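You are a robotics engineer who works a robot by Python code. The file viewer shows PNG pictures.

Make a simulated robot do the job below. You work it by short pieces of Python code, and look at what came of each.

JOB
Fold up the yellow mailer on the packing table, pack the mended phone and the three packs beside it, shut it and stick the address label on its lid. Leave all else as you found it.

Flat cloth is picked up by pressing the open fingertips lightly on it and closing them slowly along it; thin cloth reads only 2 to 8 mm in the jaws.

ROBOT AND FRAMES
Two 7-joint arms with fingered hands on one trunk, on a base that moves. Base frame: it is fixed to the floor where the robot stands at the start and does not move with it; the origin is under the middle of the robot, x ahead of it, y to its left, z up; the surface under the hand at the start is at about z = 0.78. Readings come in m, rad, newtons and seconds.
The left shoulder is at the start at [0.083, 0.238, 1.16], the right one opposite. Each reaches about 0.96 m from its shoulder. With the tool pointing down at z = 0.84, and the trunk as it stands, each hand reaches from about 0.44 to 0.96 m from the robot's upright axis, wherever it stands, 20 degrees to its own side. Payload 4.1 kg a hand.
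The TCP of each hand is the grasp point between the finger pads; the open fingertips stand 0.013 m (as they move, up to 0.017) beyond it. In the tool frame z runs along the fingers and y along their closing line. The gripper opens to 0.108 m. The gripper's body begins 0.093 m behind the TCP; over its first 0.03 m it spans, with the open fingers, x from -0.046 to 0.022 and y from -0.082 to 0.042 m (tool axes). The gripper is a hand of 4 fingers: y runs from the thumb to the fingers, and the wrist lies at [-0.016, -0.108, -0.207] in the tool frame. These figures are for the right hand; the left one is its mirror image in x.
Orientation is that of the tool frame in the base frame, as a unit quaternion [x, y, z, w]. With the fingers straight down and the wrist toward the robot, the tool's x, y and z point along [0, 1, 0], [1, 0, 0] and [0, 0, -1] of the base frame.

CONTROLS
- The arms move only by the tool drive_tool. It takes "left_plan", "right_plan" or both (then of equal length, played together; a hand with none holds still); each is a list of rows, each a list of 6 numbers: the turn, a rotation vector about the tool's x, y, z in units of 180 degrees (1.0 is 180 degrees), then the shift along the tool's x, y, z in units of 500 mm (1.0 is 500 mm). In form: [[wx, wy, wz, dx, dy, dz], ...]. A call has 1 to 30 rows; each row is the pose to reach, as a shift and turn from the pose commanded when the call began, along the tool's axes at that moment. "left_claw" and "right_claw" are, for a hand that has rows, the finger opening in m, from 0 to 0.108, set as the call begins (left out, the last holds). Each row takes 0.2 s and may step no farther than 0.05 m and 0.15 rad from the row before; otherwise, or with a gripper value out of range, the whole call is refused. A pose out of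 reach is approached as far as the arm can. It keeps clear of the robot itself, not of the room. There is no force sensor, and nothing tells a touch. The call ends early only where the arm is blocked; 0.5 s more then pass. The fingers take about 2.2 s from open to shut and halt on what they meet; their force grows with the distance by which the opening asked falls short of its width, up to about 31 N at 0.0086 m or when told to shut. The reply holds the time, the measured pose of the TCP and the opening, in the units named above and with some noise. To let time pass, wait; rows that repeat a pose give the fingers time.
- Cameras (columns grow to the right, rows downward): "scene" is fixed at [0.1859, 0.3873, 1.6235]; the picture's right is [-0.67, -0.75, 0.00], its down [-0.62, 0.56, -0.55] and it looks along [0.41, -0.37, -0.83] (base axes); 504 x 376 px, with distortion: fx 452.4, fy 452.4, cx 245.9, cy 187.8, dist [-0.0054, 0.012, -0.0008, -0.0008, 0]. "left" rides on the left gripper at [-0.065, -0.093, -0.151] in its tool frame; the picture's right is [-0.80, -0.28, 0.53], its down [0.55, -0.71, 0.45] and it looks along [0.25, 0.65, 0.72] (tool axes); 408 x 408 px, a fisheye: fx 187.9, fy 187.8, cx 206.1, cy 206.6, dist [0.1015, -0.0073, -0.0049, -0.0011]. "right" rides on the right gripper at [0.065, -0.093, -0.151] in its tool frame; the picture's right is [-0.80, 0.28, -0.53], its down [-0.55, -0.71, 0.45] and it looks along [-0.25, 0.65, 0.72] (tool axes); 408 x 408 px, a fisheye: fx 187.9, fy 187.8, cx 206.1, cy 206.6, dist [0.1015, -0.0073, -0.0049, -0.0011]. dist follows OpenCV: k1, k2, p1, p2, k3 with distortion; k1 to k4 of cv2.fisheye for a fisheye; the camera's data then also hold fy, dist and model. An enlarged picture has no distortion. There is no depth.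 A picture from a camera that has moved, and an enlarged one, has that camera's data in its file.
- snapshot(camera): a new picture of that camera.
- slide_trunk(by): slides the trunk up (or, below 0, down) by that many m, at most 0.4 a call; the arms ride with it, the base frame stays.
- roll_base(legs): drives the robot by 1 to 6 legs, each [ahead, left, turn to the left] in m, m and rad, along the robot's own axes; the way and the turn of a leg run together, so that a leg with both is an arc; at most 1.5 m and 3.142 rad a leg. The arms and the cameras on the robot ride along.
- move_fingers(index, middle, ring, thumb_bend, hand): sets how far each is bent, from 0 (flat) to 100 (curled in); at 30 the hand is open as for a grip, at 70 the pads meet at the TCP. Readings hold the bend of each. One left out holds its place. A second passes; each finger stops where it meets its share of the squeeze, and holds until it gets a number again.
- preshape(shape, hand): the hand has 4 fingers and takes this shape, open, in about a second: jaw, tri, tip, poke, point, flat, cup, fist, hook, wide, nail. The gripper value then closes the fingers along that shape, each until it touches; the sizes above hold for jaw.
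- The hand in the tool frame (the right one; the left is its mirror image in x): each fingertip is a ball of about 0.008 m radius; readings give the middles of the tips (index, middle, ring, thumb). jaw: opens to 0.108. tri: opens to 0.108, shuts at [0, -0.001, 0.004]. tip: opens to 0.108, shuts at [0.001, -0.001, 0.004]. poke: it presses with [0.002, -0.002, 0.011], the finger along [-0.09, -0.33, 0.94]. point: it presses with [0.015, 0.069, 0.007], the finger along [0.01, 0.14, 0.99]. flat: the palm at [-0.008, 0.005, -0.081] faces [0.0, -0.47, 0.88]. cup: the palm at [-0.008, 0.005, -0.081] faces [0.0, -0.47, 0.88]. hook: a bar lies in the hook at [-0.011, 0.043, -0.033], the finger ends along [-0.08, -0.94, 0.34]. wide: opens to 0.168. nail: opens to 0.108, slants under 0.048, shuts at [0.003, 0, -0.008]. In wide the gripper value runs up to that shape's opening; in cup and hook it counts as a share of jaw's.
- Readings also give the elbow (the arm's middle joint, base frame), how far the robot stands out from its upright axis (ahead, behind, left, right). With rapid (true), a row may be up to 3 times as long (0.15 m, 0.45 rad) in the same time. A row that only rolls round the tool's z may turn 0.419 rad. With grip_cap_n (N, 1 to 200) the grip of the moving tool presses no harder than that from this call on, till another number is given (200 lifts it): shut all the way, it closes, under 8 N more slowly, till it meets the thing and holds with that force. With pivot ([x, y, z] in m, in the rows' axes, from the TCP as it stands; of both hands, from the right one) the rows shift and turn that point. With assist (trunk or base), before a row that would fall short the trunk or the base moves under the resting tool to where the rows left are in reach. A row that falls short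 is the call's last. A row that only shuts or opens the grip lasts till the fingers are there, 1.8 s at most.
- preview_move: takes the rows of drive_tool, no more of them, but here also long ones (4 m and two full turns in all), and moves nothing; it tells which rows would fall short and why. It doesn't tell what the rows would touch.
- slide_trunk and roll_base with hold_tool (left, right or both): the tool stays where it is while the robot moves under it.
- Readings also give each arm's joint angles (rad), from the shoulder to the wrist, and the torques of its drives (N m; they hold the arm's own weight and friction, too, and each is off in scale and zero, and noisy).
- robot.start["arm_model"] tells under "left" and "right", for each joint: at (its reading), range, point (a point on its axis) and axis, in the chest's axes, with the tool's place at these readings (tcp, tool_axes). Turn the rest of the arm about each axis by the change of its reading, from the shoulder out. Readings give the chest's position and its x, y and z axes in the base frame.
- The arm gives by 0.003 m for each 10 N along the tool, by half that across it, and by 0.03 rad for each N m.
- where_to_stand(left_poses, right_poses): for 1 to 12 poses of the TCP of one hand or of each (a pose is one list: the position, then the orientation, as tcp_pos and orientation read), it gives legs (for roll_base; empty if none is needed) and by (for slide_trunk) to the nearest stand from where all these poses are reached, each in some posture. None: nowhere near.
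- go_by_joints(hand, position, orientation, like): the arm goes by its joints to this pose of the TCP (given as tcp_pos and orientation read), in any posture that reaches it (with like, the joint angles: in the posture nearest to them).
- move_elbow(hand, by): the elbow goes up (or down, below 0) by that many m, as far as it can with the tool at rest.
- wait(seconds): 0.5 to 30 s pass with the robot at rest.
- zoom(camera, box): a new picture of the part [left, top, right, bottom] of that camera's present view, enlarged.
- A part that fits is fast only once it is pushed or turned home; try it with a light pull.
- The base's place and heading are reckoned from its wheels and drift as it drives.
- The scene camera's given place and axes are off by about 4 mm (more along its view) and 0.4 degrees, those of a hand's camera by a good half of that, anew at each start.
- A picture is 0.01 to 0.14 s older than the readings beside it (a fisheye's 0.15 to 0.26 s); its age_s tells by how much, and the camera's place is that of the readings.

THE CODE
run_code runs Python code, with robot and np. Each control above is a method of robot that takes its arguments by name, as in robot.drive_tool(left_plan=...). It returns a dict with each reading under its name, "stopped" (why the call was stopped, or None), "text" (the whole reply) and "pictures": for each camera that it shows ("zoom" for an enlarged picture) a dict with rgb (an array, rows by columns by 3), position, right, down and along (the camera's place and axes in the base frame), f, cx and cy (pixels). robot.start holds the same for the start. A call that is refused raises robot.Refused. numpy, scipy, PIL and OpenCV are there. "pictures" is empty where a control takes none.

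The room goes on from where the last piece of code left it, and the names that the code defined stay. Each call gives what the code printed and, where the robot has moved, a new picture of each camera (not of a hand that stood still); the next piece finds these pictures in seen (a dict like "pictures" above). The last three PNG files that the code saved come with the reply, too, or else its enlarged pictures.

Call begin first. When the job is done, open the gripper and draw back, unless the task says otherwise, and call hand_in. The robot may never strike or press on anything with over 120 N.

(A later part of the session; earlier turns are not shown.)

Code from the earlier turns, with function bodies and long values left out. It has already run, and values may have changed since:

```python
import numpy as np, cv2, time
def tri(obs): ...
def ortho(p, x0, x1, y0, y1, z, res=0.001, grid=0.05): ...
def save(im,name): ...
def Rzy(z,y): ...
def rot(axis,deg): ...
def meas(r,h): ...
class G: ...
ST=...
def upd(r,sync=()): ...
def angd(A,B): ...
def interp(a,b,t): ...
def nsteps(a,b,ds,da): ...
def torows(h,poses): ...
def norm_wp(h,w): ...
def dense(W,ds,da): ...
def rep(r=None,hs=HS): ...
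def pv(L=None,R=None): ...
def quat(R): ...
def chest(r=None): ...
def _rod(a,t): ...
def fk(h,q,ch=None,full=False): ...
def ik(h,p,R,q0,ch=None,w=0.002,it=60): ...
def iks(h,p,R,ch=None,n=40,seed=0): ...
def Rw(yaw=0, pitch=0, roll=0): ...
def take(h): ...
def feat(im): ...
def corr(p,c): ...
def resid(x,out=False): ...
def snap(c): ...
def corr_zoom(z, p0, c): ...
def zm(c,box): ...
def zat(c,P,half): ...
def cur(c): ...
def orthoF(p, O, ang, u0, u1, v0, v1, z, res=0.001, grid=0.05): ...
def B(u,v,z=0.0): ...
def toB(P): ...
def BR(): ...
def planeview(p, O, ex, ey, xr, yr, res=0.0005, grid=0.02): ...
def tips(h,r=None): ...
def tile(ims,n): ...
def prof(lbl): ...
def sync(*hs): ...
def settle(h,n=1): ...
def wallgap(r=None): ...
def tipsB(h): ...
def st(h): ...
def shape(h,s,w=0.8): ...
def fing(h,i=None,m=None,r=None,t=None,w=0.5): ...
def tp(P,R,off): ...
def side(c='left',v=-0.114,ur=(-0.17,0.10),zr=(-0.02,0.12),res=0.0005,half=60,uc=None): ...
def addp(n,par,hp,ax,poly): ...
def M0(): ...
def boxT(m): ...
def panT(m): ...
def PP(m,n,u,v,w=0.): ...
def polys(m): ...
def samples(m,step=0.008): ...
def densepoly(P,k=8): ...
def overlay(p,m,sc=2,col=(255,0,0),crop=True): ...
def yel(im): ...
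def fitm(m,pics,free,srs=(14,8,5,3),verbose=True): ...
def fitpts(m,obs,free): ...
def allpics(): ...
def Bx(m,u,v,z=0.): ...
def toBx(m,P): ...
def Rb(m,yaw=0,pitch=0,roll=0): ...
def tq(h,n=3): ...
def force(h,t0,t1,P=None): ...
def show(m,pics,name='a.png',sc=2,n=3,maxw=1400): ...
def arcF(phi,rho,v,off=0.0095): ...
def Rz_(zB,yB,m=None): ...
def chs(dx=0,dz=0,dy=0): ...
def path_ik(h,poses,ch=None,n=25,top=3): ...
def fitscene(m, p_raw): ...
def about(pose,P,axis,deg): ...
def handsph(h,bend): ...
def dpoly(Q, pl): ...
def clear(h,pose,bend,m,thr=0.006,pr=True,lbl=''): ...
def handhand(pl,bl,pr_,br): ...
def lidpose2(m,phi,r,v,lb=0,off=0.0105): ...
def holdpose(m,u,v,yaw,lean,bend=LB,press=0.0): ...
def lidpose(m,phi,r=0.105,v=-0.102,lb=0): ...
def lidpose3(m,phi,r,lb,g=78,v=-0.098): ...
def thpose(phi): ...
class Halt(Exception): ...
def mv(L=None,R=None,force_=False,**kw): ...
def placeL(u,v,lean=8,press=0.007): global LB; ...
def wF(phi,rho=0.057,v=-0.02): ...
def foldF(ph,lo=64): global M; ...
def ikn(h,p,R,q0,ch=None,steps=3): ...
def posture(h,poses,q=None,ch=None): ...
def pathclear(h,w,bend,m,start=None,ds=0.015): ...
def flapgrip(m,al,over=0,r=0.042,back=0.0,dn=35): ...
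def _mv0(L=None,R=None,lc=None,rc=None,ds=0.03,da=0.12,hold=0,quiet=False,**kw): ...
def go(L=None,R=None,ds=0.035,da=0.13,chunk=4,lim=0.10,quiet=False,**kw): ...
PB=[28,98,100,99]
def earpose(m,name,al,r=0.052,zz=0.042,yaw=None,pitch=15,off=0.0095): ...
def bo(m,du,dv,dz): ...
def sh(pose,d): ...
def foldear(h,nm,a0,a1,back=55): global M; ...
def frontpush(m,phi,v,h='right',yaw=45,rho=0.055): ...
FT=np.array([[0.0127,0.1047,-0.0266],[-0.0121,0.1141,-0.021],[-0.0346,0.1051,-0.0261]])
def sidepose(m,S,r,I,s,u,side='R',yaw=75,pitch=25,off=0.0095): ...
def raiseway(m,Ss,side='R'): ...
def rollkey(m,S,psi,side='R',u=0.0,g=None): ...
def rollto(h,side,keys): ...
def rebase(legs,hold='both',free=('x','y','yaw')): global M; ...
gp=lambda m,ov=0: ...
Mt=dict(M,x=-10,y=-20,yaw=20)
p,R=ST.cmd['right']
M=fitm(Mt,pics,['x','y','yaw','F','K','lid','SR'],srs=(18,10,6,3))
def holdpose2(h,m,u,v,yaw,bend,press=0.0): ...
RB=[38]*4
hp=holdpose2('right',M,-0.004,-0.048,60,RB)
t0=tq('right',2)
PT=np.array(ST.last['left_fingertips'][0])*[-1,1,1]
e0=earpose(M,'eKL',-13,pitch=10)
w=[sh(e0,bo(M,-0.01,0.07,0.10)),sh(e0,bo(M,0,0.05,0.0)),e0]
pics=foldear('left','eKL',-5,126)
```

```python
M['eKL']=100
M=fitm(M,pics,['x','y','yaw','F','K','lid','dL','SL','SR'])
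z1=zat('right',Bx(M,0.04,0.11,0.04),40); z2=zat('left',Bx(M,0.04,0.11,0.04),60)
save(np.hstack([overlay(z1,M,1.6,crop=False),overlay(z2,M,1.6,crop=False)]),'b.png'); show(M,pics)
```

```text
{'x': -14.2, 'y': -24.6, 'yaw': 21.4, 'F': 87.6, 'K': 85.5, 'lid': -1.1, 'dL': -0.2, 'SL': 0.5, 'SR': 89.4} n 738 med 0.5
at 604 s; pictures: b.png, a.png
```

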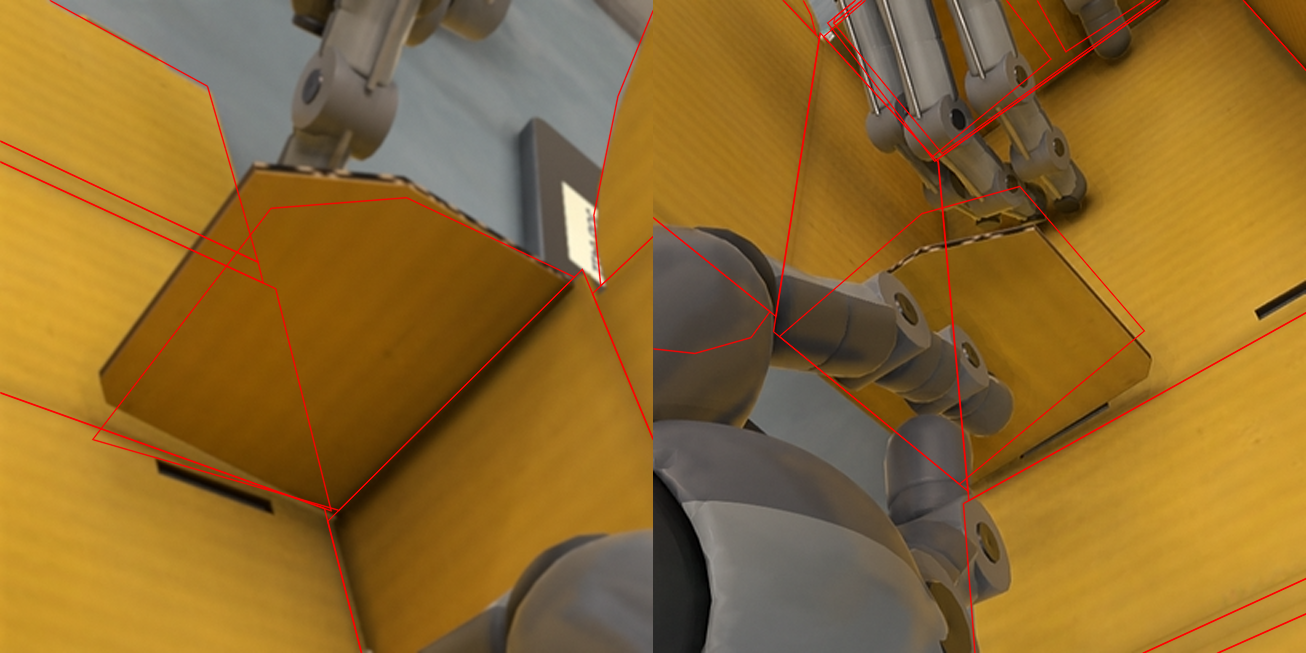

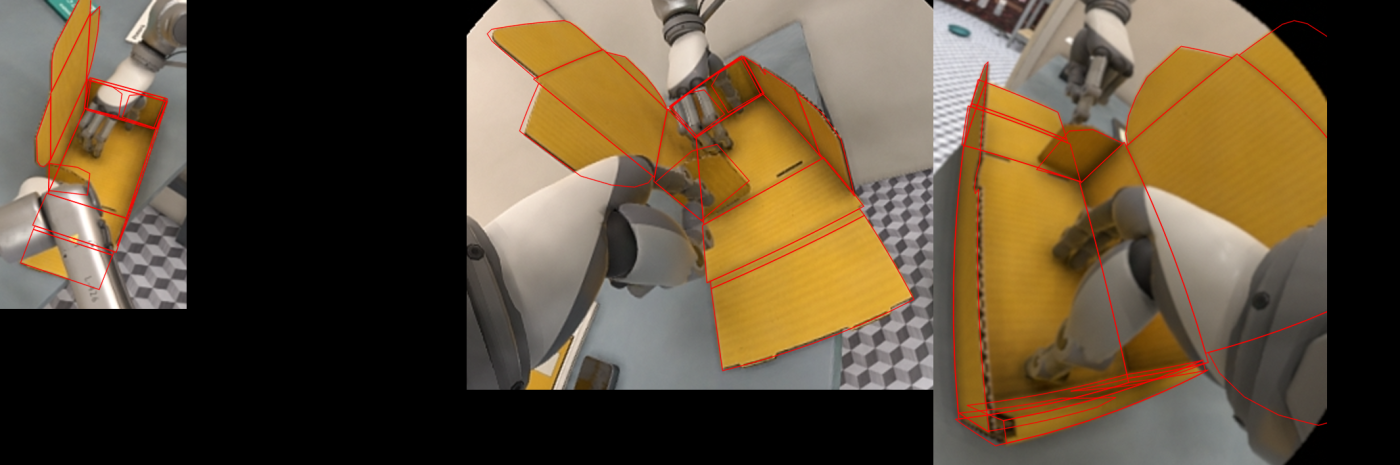

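```python
M=fitpts(M,[(z1,(254/1.6,166/1.6),('eKL',.134,.184)),(z2,((1038-653)/1.6,227/1.6),('eKL',.134,.184))],['eKL'])
def foldear(h,nm,a0,a1,back=55):
    K=h[0].upper()
    go(**{K:[earpose(M,nm,a,pitch=10) for a in np.linspace(a0,a1,int((a1-a0)/9)+2)]},ds=0.012,chunk=8,quiet=True)
    mv(**{K:[earpose(M,nm,a,pitch=10) for a in np.linspace(a1,back,8)[1:]]},ds=0.012,quiet=True)
e0=earpose(M,'eFL',-12,pitch=10); p=ST.cmd['left']
w=[sh(p,bo(M,0,0.055,0.0)),sh(e0,bo(M,0.01,0.055,0.0)),e0]; print(pathclear('left',w,PB,M),posture('left',dense({'left':w},0.03,0.12)['left']))
go(L=w); settle('left'); foldear('left','eFL',-5,131)
M['eFL']=90; pics=allpics(); M=fitm(M,pics,['x','y','yaw','F','K','lid'])
z1=zat('right',Bx(M,0.0,0.11,0.04),55); z2=zat('left',Bx(M,-0.02,0.11,0.04),70)
save(np.hstack([overlay(z1,M,1.6,crop=False),overlay(z2,M,1.6,crop=False)]),'b.png')
```

```text
{'eKL': 89.2} [ -1.1  -7.   -6.  -11.8]
(3, 'eFL:iT') {'err': 0.0, 'mg': 0.37, 'j': 4, 'q4max': 2.15, 'q4min': 1.82, 'wr': 0.34, 'gap': 0.12, 'qend': [-0.07, 0.68, -1.0, 2.09, -0.22, -0.77, 0.72]}
left p [ 0.4009 -0.1362  0.8115] err_mm [-3.8 -1.7  0.2] ang 0.3 open 0.0001 q [-0.39  0.2  -0.55  2.15  0.09 -0.91 -0.14] elb [-0.05  0.01  0.99]
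wallgap {'left': 0.282, 'right': 0.194}
{'x': -12.4, 'y': -24.7, 'yaw': 21.4, 'F': 86.8, 'K': 85.3, 'lid': -0.5} n 771 med 0.42
at 616 s; pictures: scene, right, left, b.png
```

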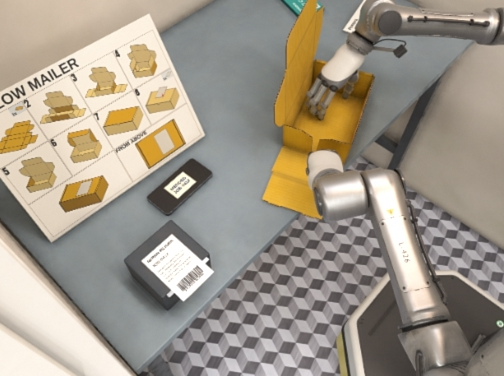

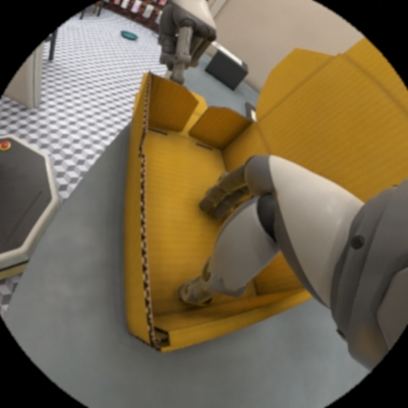

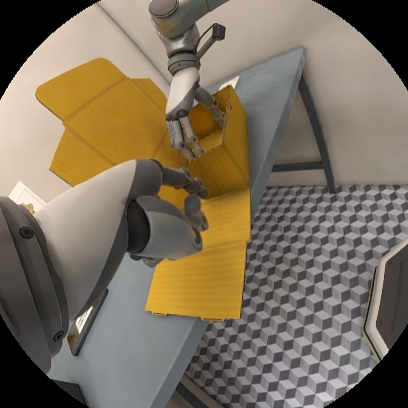

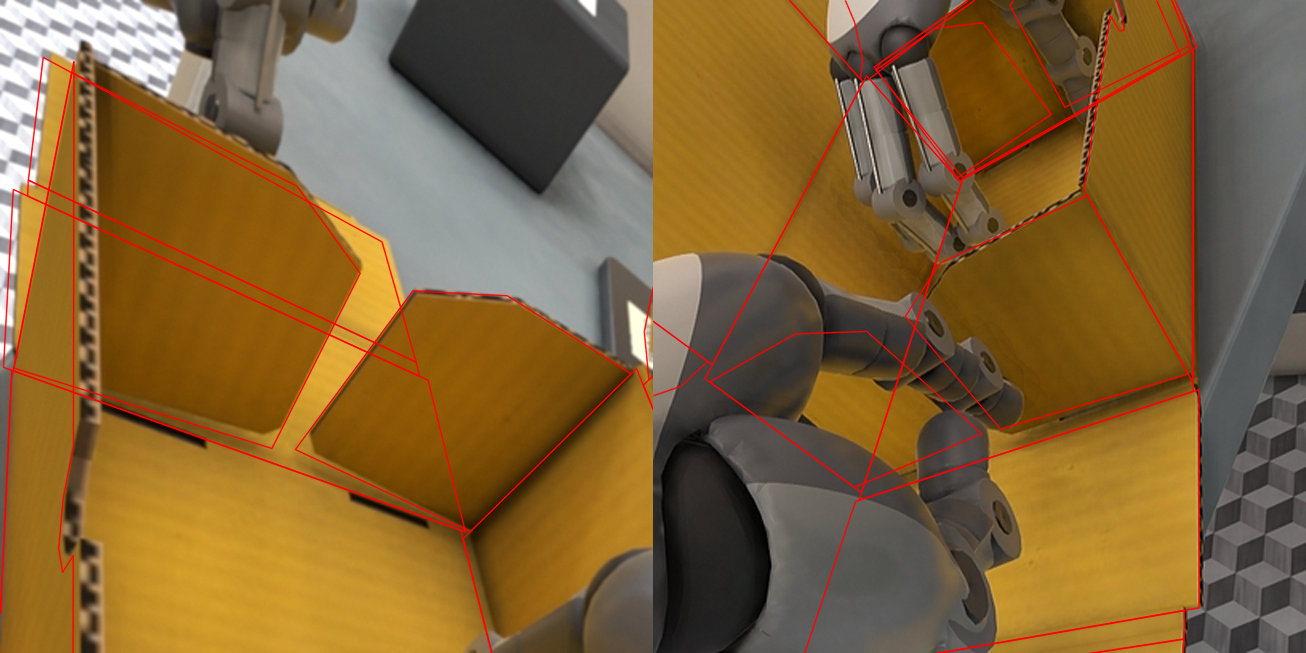

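```python
def raiseway(m,Ss,side='R'):
    return [sidepose(m,S,0,0,np.interp(S,[0,20,50],[.063,.063,.052]),np.interp(S,[16,34],[-.053,.012]),side=side,yaw=np.interp(S,[15,55],[60,80]),pitch=np.interp(S,[10,60,90],[25,16,5])) for S in Ss]
s0=sidepose(M,0,0,0,0.063,-0.053,side='L',yaw=60,off=0.016); print(toB(s0[0]+(FT*[-1,1,1])@s0[1].T))
mv(L=sh(ST.cmd['left'],bo(M,-0.03,0.04,0.035)),quiet=True); shape('left','flat',0.8); print(ST.last['left_fingertips'])
w=[sh(s0,bo(M,-0.06,-0.0,0.07)),sh(s0,bo(M,-0.06,-0.0,0))]; print(pathclear('left',w,[0,0,0,100],M),posture('left',dense({'left':w+raiseway(M,range(0,91,6),'L')},0.03,0.12)['left']))
go(L=w); settle('left'); mv(L=s0,ds=0.01); st('left')
go(L=raiseway(M,range(0,73,4),'L'),ds=0.012,chunk=6)
pics=allpics(); M=fitm(dict(M,SL=72),pics,['x','y','yaw','SL','F','K'],srs=(20,14,8,5,3)); show(M,pics)
```

```text
[[-0.1887  0.167  -0.0175]
 [-0.1647  0.1796 -0.0186]
 [-0.1587  0.2036 -0.0177]]
[[-0.0127, 0.1043, -0.0258], [0.0121, 0.1144, -0.021], [0.0348, 0.1057, -0.026], [-0.0135, 0.0548, -0.0292]]
(40, 'IL:rT') {'err': 0.0002, 'mg': 0.3, 'j': 4, 'q4max': 2.21, 'q4min': 1.69, 'wr': 0.34, 'gap': 0.01, 'qend': [0.84, 1.12, -1.74, 2.09, 0.02, -0.39, 1.06]}
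left p [ 0.3049 -0.0685  0.6988] err_mm [0.9 4.8 4.6] ang 0.4 open 0.1037 q [-0.48  0.6  -0.69  1.84  0.66 -0.   -0.51] elb [-0.09  0.14  1.05]
wallgap {'left': 0.148, 'right': 0.193}
left p [ 0.357  -0.05    0.6909] err_mm [-0.8 -3.3 -3.3] ang 0.3 open 0.1037 q [-0.36  0.62 -0.7   1.76  0.7  -0.01 -0.46] elb [-0.05  0.16  1.04]
left tcpB [-247.2  225.8  -89.1] err [-1.1 -3.2 -3.3] ang 0.3 tips [[-191.2, 164.0, -20.6], [-165.9, 176.2, -21.3], [-159.5, 200.2, -20.5], [-226.7, 192.1, -39.3]] bend [0.0, 0.0, 0.0, 70.0] op 0.1037
left p [ 0.4564 -0.0577  0.8515] err_mm [ 0.9 -2.8 -5.5] ang 0.3 open 0.1037 q [-0.09  0.65 -0.46  2.16  0.86 -0.94 -0.44] elb [0.06 0.19 1.03]
wallgap {'left': 0.118, 'right': 0.191}
{'x': -12.0, 'y': -24.5, 'yaw': 21.1, 'SL': 78.0, 'F': 87.3, 'K': 85.3} n 749 med 0.48
at 633 s; pictures: scene, left, a.png
```

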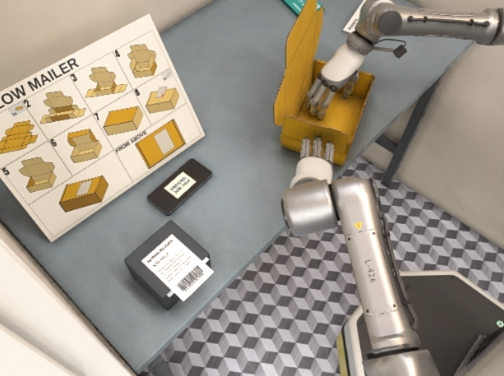

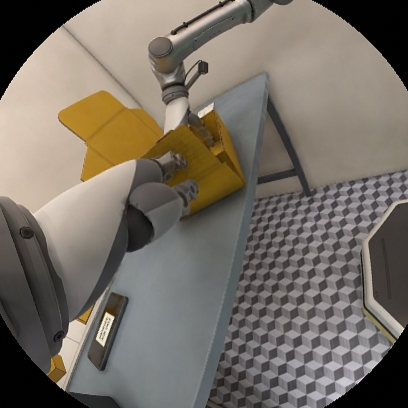

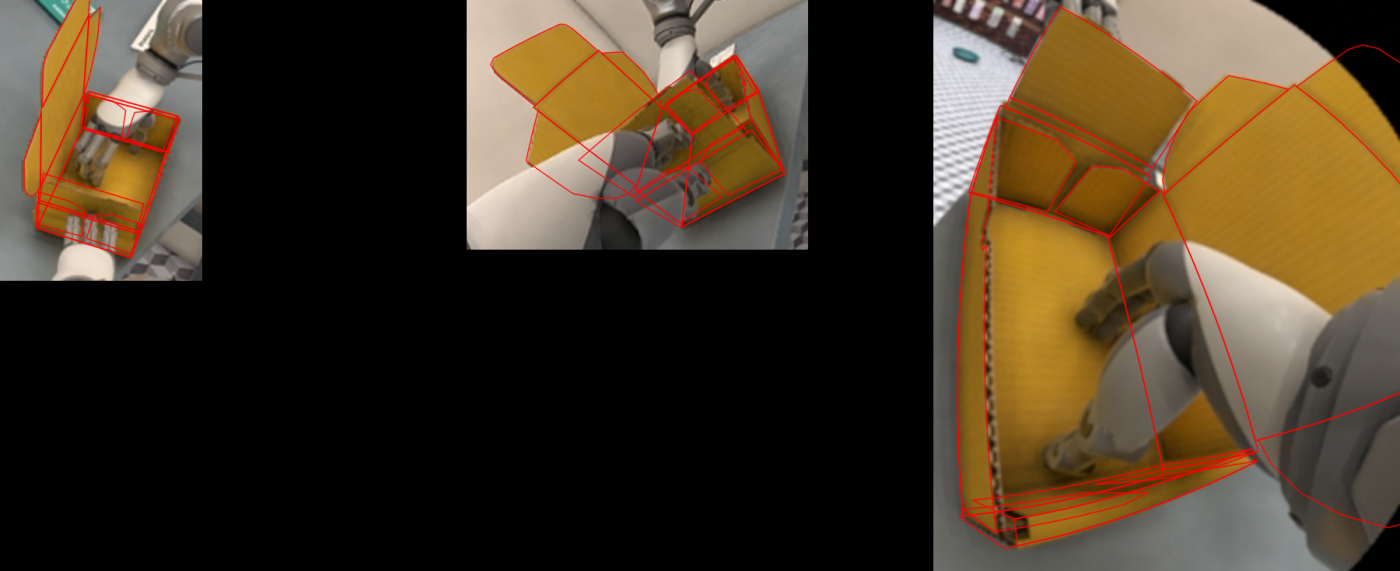

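```python
settle('left')
w=[sidepose(M,S,0,0,0.052,0.012,side='L',yaw=80,pitch=p) for S,p in ((78,10),(84,8),(90,5))]+[sidepose(M,90,a/2,a/2,0.052,0.012,side='L',yaw=82,pitch=5-a/6) for a in range(10,61,10)]
go(L=w,ds=0.01,chunk=5)
pics=allpics(); m1=fitm(dict(M,SL=90,rL=30,IL=30),pics,['x','y','yaw','SL','rL','IL'],srs=(14,8,5,3)); z1=zat('right',Bx(M,0.0,0.10,0.07),65)
w=[sidepose(M,90,a/2,a/2,0.052,0.012,side='L',yaw=82,pitch=5-a/6) for a in (45,30,15)]+[sidepose(M,S,2,2,0.055,0.012,side='L',yaw=80,pitch=p) for S,p in ((85,8),(70,12),(55,15),(42,18))]
go(L=w,ds=0.015,chunk=5,quiet=True)
mv(L=sh(ST.cmd['left'],bo(M,0,-0.0,0.035)),quiet=True); shape('left','jaw',0.8)
pics=allpics(); M=fitm(dict(M,SL=65,rL=7,IL=7),pics,['x','y','yaw','SL','IL','F','K'],srs=(20,14,8,5,3)); show(M,pics); save(overlay(z1,m1,crop=False),'b.png')
w=[rollkey(M,S,psi,'L')[0] for S,psi in [(55,12),(70,8),(90,8)]+[(90,a) for a in range(30,181,15)]]
print(posture('left',dense({'left':w},0.03,0.12)['left'])); pv(L=w)
for a in (90,135,180): ps,o,mm=rollkey(M,90,a,'L'); print(toBx(M,ps[0]),o)
```

```text
left p [ 0.4959 -0.1364  0.8908] err_mm [-2.9 -1.8  0.3] ang 0.5 open 0.1037 q [ 0.24  0.49 -0.66  2.14  0.64 -1.39 -0.11] elb [0.19 0.14 1.01]
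wallgap {'left': 0.179, 'right': 0.191}
{'x': -12.1, 'y': -24.8, 'yaw': 21.1, 'SL': 92.5, 'rL': 56.2, 'IL': -6.1} n 692 med 0.7
{'x': -12.2, 'y': -24.5, 'yaw': 21.0, 'SL': 65.0, 'IL': 10.9, 'F': 87.2, 'K': 85.4} n 776 med 0.62
{'err': 0.0001, 'mg': 0.46, 'j': 4, 'q4max': 2.05, 'q4min': 1.68, 'wr': 0.52, 'gap': 0.07, 'qend': [0.56, 0.38, -0.93, 1.69, 0.72, -1.38, -0.13]}
every row is in reach
left fingertips at the last pose, as now bent (base frame): [[0.569, -0.236, 0.804], [0.587, -0.23, 0.803], [0.603, -0.223, 0.806], [0.534, -0.128, 0.847]]
[-0.0104  0.0958  0.0802] 0.05976057409331134
[-0.0097  0.098   0.0581] 0.04494209309786001
[-0.0095  0.1131  0.0459] 0.014322198748072258
at 646 s; pictures: scene, left, a.png, b.png
```

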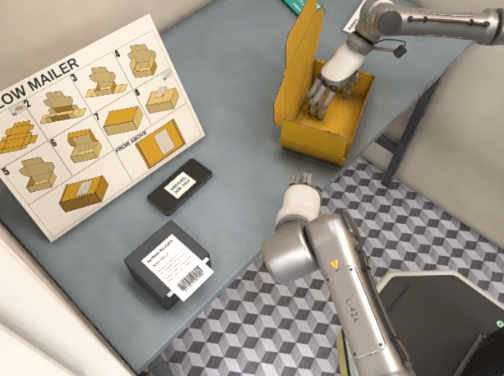

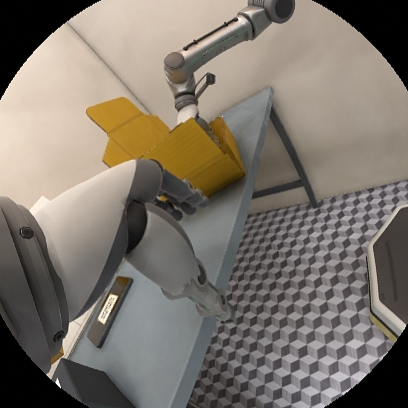

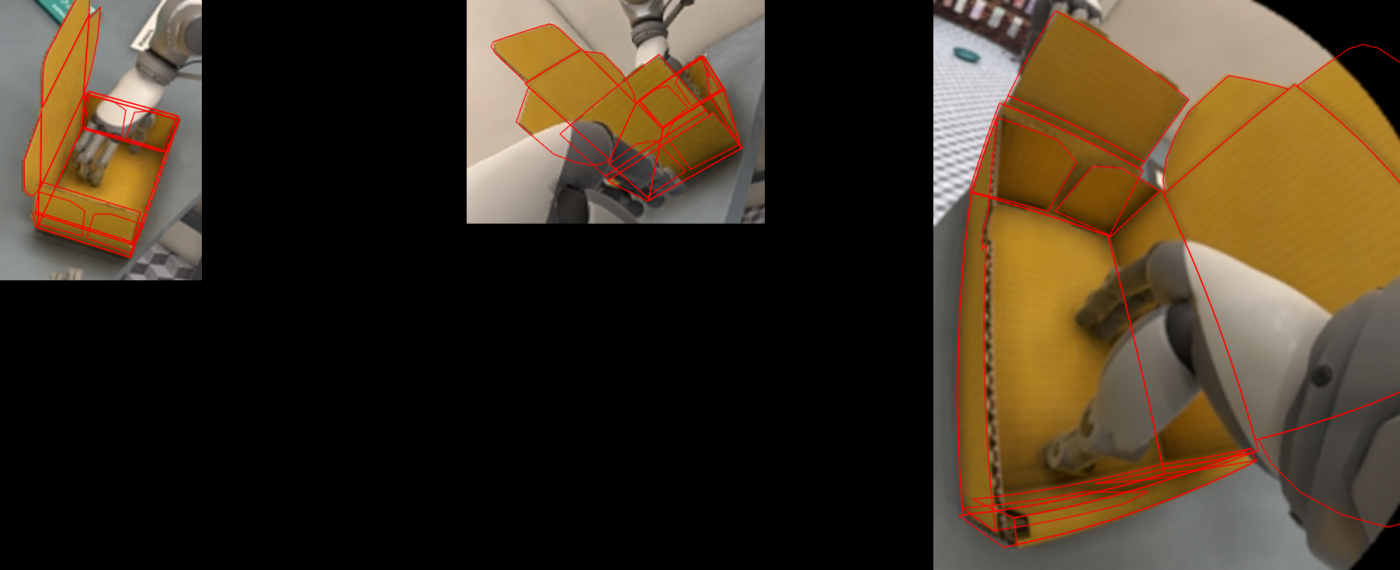

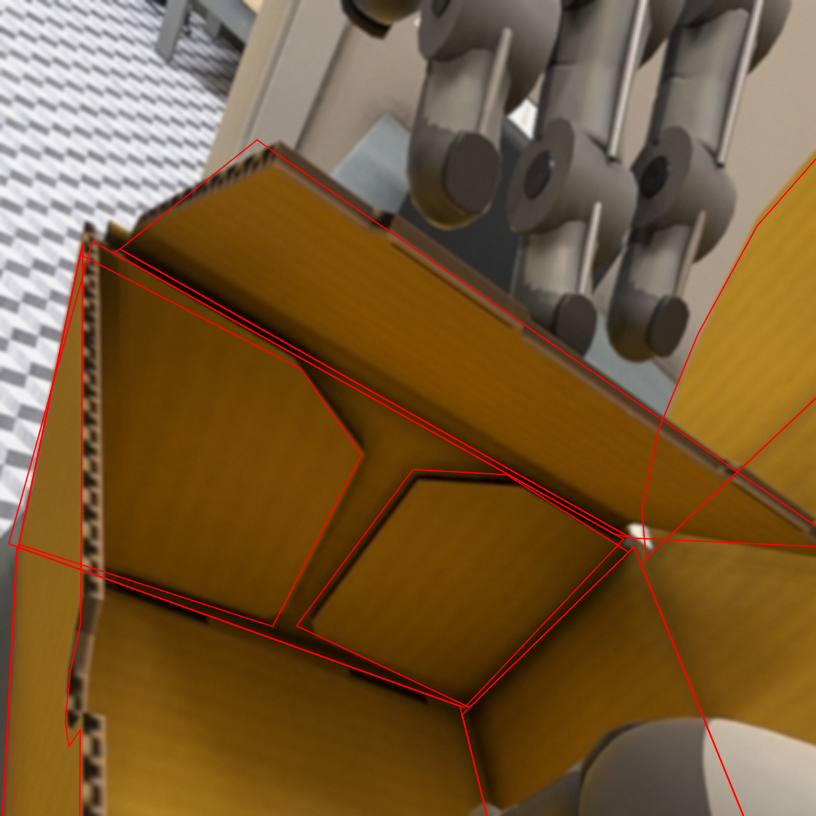

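```python
ps,o,mm=rollkey(M,55,12,'L'); print(pathclear('left',ps,[30]*4,M)); go(L=ps,quiet=True); settle('left')
mm=rollto('left','L',[(70,12),(82,12),(90,15),(90,30),(90,45),(90,60)]); ST.cmd['left']=meas(ST.last,'left')
mm=rollto('left','L',[(90,75),(90,90),(90,105),(90,120)]); st('left'); print(toBx(M,tips('left')))
pics=allpics(); M=fitm(mm,pics,['x','y','yaw','F','K'],srs=(8,5,3))
z=zat('right',Bx(M,0,0.09,0.05),65); save(overlay(z,M,crop=False),'b.png')
```

```text
(28, 'IL:iT')
left tcpB [-53.4  59.7  66.4] err [ 2.  -0.5  0.7] ang 0.4 tips [[-49.7, 24.4, 61.3], [-32.1, 31.3, 61.8], [-15.7, 37.7, 65.7], [-63.1, 93.8, 63.7]] bend [50.0, 50.0, 50.0, 51.0] op 0.0529
[[-0.0174  0.0591  0.0613]
 [ 0.0014  0.0593  0.0618]
 [ 0.019   0.0593  0.0657]
 [-0.0051  0.1287  0.0637]]
{'x': -11.7, 'y': -24.5, 'yaw': 21.2, 'F': 86.1, 'K': 85.4} n 534 med 0.56
at 660 s; pictures: scene, left, b.png
```

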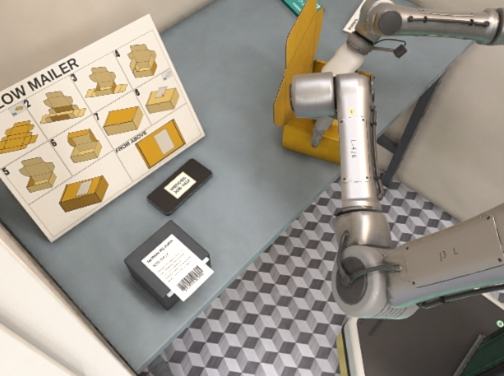

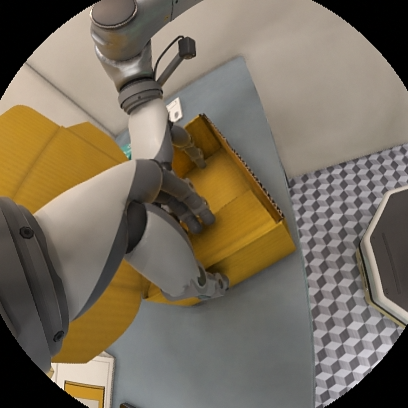

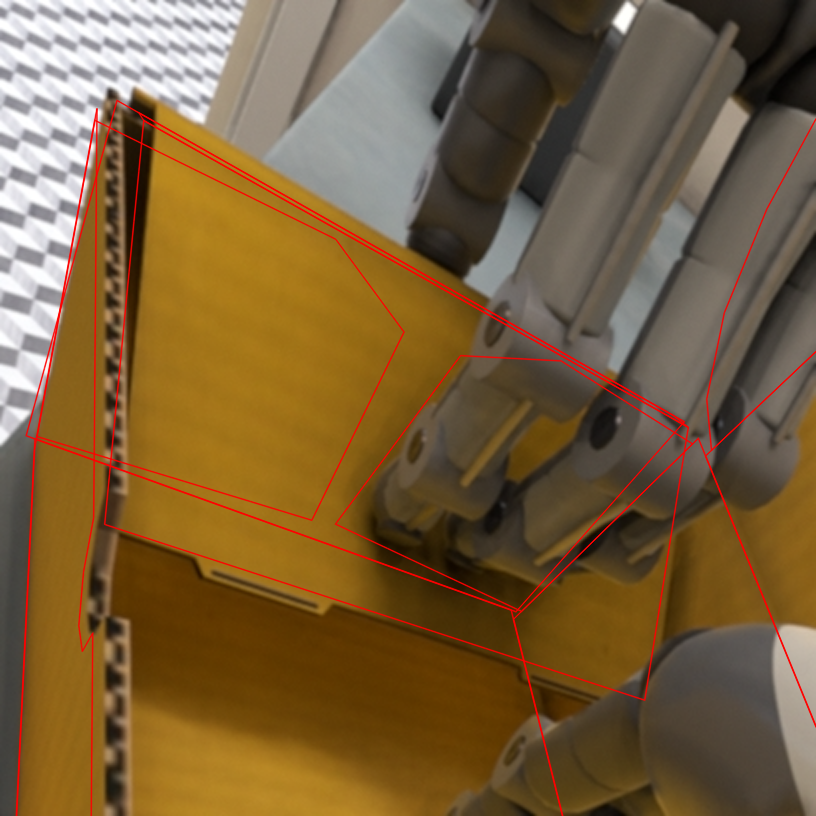

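```python
mm=rollto('left','L',[(90,128),(90,135),(90,143),(90,150),(90,158),(90,165),(90,172),(90,180)]); upd(robot.wait(seconds=0.5)); st('left'); print(toBx(M,tips('left')))
mv(lc=0.006,hold=2,quiet=True); st('left'); p,R=ST.cmd['left']
mv(lc=0.035,hold=2,quiet=True); mv(L=(p+[0,0,0.004],Rb(M,-90,-5)),lc=0.06,hold=2,quiet=True)
mv(L=(p+bo(M,0,0.01,0.08),Rb(M,-90,0)),ds=0.02,quiet=True)
M.update(SL=88,rL=90,IL=92,SR=88,rR=90,IR=92)
z=zat('right',Bx(M,0,0.10,0.03),55); z2=zat('left',Bx(M,0,-0.10,0.03),50); save(cv2.resize(np.hstack([z['rgb'],z2['rgb']]),None,fx=1.7,fy=1.7,interpolation=cv2.INTER_CUBIC),'b.png')
```

```text
left tcpB [-59.9  77.9  46.9] err [1.6 0.4 1. ] ang 0.2 tips [[-64.5, 65.4, 40.4], [-46.3, 72.2, 41.0], [-31.1, 78.4, 43.6], [-65.2, 88.4, 50.8]] bend [69.0, 69.0, 68.0, 63.0] op 0.0163
[[-0.0167  0.1029  0.0404]
 [ 0.0027  0.1027  0.041 ]
 [ 0.0191  0.103   0.0436]
 [-0.009   0.1246  0.0508]]
left tcpB [-59.5  77.4  45.9] err [ 2.  -0.1  0. ] ang 0.2 tips [[-63.6, 66.3, 39.6], [-47.7, 71.7, 40.4], [-30.7, 77.4, 43.5], [-63.7, 87.4, 49.2]] bend [70.0, 69.0, 70.0, 64.0] op 0.0132
at 673 s; pictures: scene, left, b.png
```

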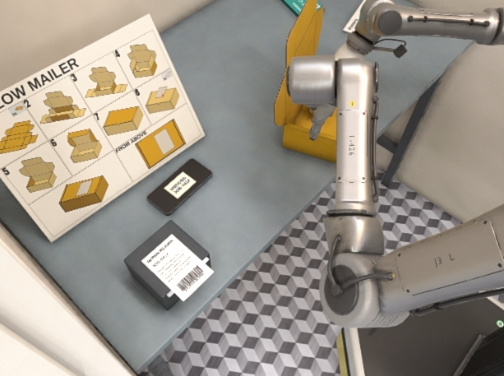

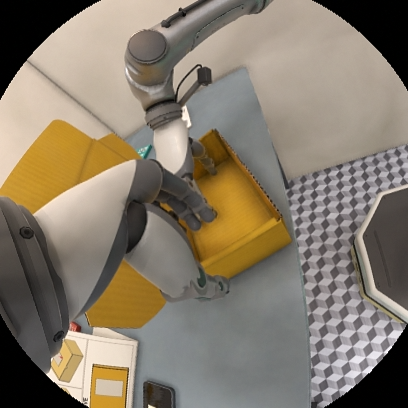

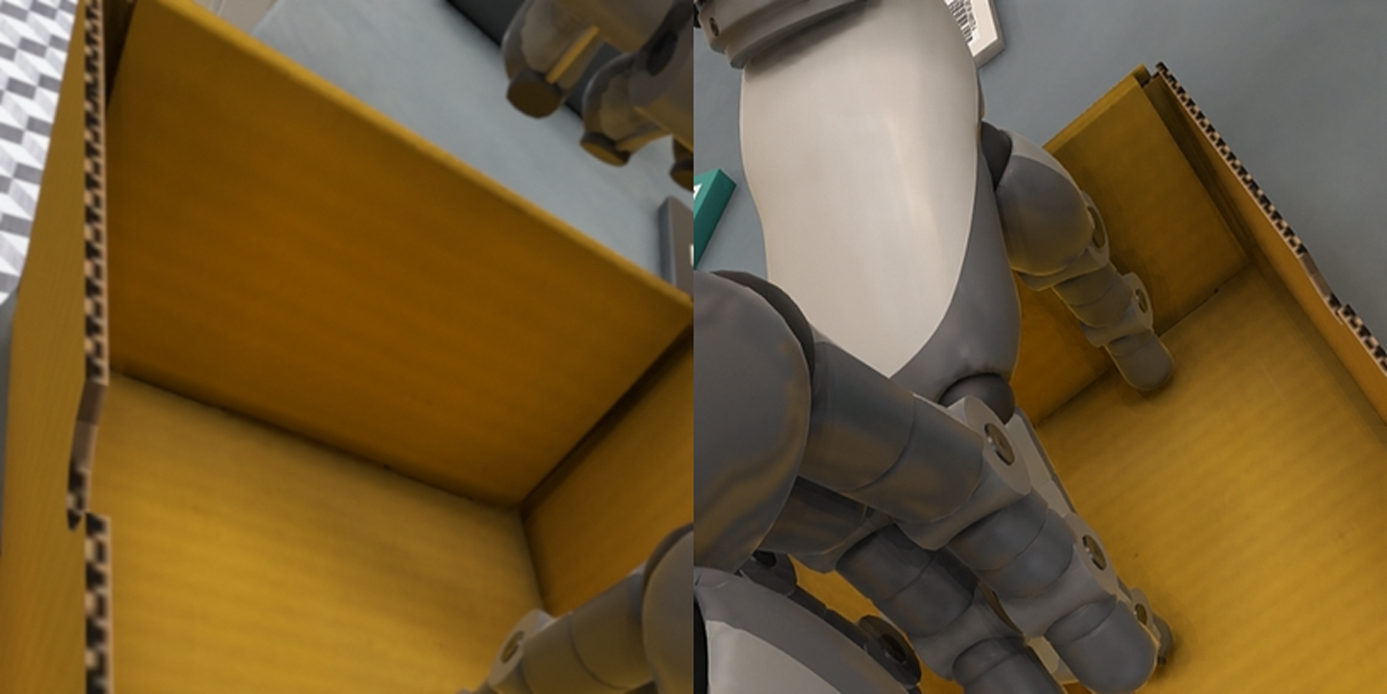

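```python
p,R=ST.cmd['right']; mv(R=(p+[0,0,0.10],R),ds=0.02,quiet=True)
def gp2(m,h,z=0.05):
    s=1 if h=='left' else -1; return (Bx(m,-0.009,s*0.1155,z),Rb(m,-s*90,0))
go(L=gp2(M,'left',0.11),R=gp2(M,'right',0.11),lc=0.045,rc=0.045,quiet=True); settle('left'); settle('right')
pics=allpics(); M=fitm(M,pics,['x','y','yaw','F','K','lid','SL','SR','dL','dR'])
mv(L=gp2(M,'left'),R=gp2(M,'right'),ds=0.02,quiet=True); mv(lc=0.0,rc=0.0,hold=4,grip_cap_n=8,quiet=True); st('left'); st('right')
Mt=dict(M,x=-5,y=0,yaw=0); ms=[dict(M,x=M['x']+(Mt['x']-M['x'])*t,y=M['y']+(Mt['y']-M['y'])*t,yaw=M['yaw']*(1-t)) for t in np.linspace(0,1,9)[1:]]
go(L=[gp2(m,'left',0.051) for m in ms],R=[gp2(m,'right',0.051) for m in ms],ds=0.01,da=0.05,chunk=8)
mv(lc=0.045,rc=0.045,hold=3,quiet=True); mv(L=gp2(Mt,'left',0.12),R=gp2(Mt,'right',0.12),ds=0.02,quiet=True)
pics=allpics(); M=fitm(Mt,pics,['x','y','yaw','F','K','lid','SL','SR','dL','dR'],srs=(14,8,5,3)); show(M,pics)
```

```text
{'x': -13.6, 'y': -24.2, 'yaw': 21.0, 'F': 86.1, 'K': 82.7, 'lid': 3.1, 'SL': 82.6, 'SR': 81.4, 'dL': 3.7, 'dR': 2.3} n 590 med 0.64
left tcpB [-61.8  81.   47. ] err [ 1.6  0.6 -3. ] ang 0.2 tips [[-64.3, 66.6, 42.9], [-48.6, 74.7, 43.0], [-31.6, 80.7, 45.7], [-66.2, 89.8, 44.6]] bend [68.0, 67.0, 67.0, 68.0] op 0.0083
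right tcpB [  18.2 -132.9   50.4] err [-1.1  2.3  0.4] ang 0.7 tips [[7.1, -128.9, 45.4], [24.6, -121.1, 46.4], [40.7, -115.2, 48.7], [23.3, -146.1, 47.3]] bend [69.0, 69.0, 69.0, 66.0] op 0.0054
left p [ 0.5974 -0.1398  0.8302] err_mm [-1.4  0.2 -0.8] ang 0.7 open 0.0076 q [ 0.5   0.44 -0.64  1.58  1.15 -1.27 -0.89] elb [0.29 0.11 1.05]
right p [ 0.6172 -0.3687  0.8327] err_mm [-1.3  1.5  1.7] ang 0.7 open 0.005 q [ 0.51  0.54 -0.64  1.59  1.25 -1.26 -0.94] elb [ 0.35 -0.66  1.07]
wallgap {'left': 0.213, 'right': 0.148}
{'x': -9.4, 'y': 0.5, 'yaw': -0.1, 'F': 87.4, 'K': 81.8, 'lid': 4.6, 'SL': 84.2, 'SR': 85.1, 'dL': 2.7, 'dR': 2.1} n 700 med 0.51
at 688 s; pictures: scene, right, left, a.png
```

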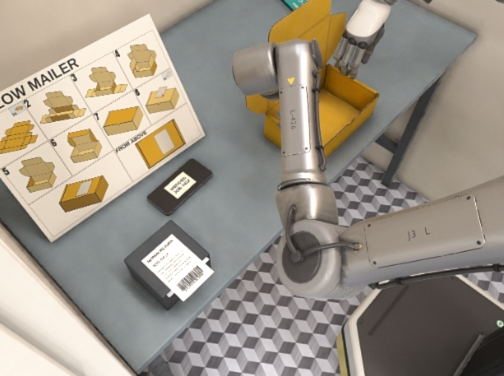

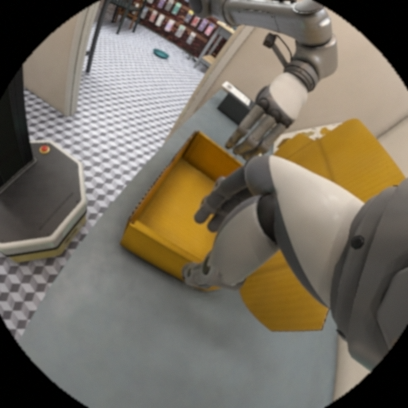

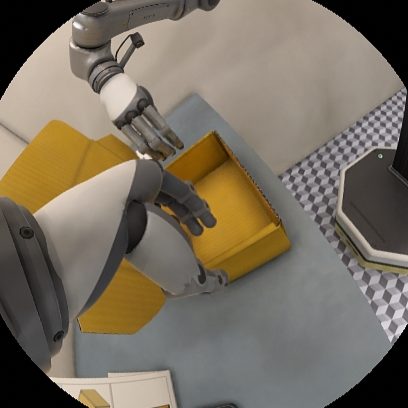

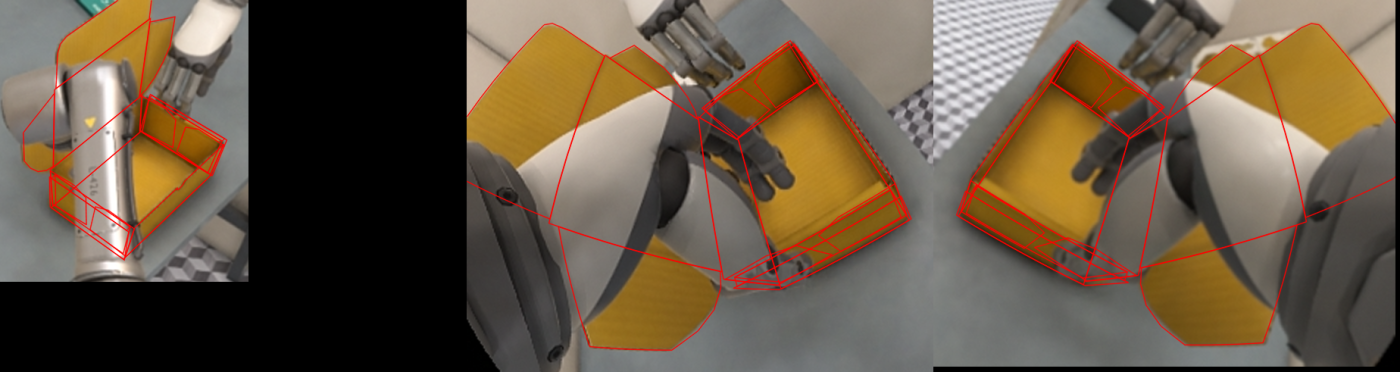

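```python
go(L=(B(-0.02,0.30,0.17),Rw(-25,0)),R=(B(0.02,-0.36,0.13),Rw(25,0)))
upd(robot.wait(seconds=0.5))
gA=zat('right',B(0.14,-0.41,0.005),62); cA=zat('right',B(0.38,-0.345,0.01),36); phA=zat('left',B(0.105,0.355,0.005),50)
gS=zat('scene',B(0.14,-0.41,0.005),30); phS=zat('scene',B(0.105,0.355,0.005),36); gL=zat('left',B(0.14,-0.41,0.005),30)
save(tile([cv2.resize(x['rgb'],None,fx=1.12,fy=1.12,interpolation=cv2.INTER_CUBIC) for x in (gA,cA,phA)]+[cv2.resize(x['rgb'],None,fx=.9,fy=.9) for x in (gS,phS,gL)],3),'a.png')
```

```text
left p [0.5752 0.0448 0.9467] err_mm [-1.8  1.5 -3.3] ang 0.3 open 0.0446 q [ 0.18  0.56 -0.25  2.08  0.58 -1.38  0.13] elb [0.17 0.17 1.03]
right p [ 0.673  -0.6095  0.9114] err_mm [-0.3  1.4  1.4] ang 0.5 open 0.0445 q [ 0.23  0.6  -0.08  1.78  0.77 -1.28 -0.18] elb [ 0.25 -0.71  1.04]
wallgap {'left': 0.144, 'right': 0.105}
at 693 s; pictures: scene, right, left, a.png
```

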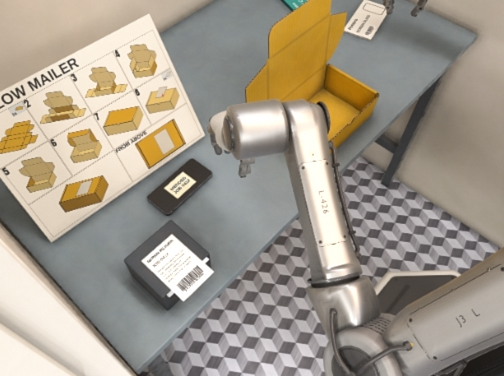

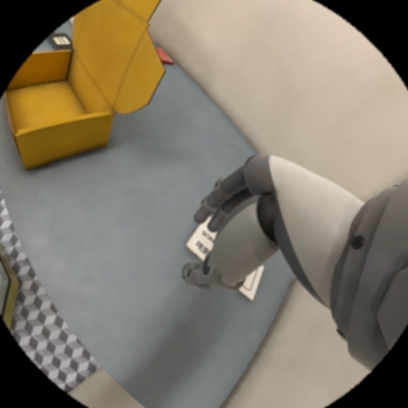

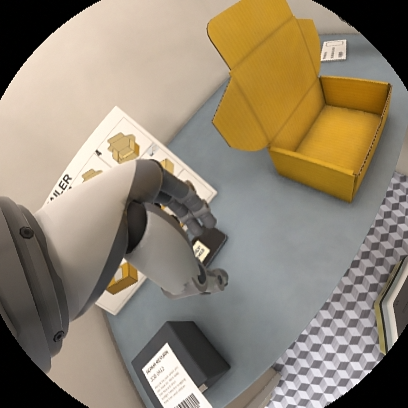

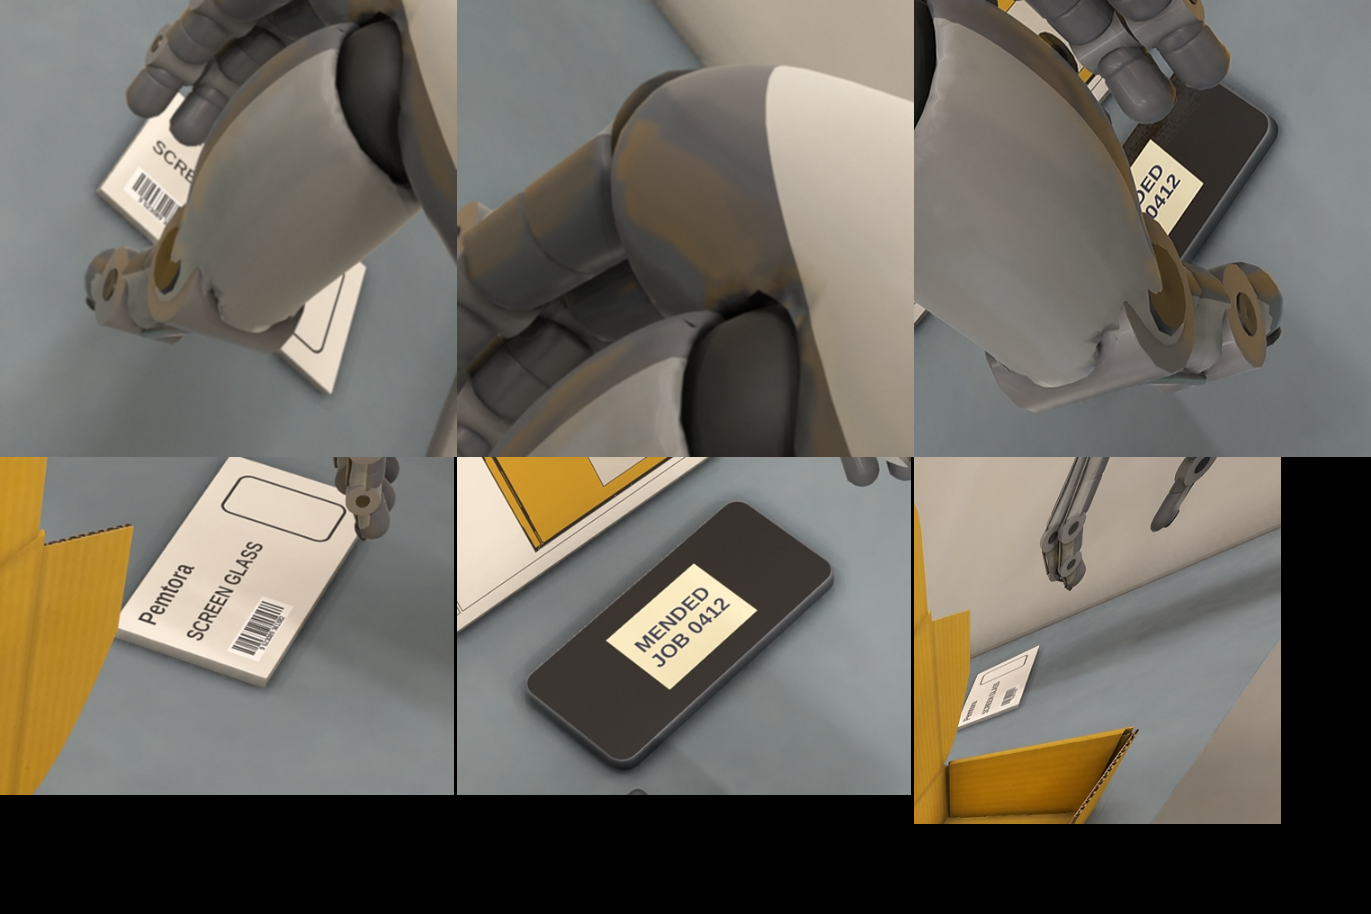

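```python
go(L=(B(-0.03,0.36,0.17),Rw(25,0)),R=(B(0.06,-0.43,0.15),Rw(-45,0)),lc=0.108,rc=0.108)
upd(robot.wait(seconds=0.5))
gA=zat('right',B(0.14,-0.41,0.005),62); cA=zat('right',B(0.38,-0.345,0.01),40); phA=zat('left',B(0.105,0.355,0.005),55)
def topB(p,u0,u1,v0,v1,z,res=0.0005,grid=0.02): return planeview(p,B(0,0,z),-BR()[:,1],BR()[:,0],(-v1,-v0),(u0,u1),res,grid)
save(tile([topB(gA,0.06,0.26,-0.54,-0.30,0.006),topB(cA,0.27,0.51,-0.46,-0.26,0.016),topB(phA,0.02,0.20,0.25,0.46,0.008),gA['rgb'],cA['rgb'],phA['rgb']],3),'a.png')
```

```text
left p [0.5595 0.1027 0.9456] err_mm [-2.5  0.5 -4.4] ang 0.3 open 0.1052 q [ 0.15  0.34 -0.2   2.06 -0.06 -1.63  0.73] elb [0.16 0.09 0.98]
right p [ 0.719  -0.6764  0.931 ] err_mm [-0.1  0.8  1. ] ang 0.4 open 0.1052 q [ 0.38  0.31  0.03  1.57 -0.16 -1.5   0.79] elb [ 0.31 -0.6   1.02]
wallgap {'left': 0.224, 'right': 0.204}
at 698 s; pictures: scene, right, left, a.png
```

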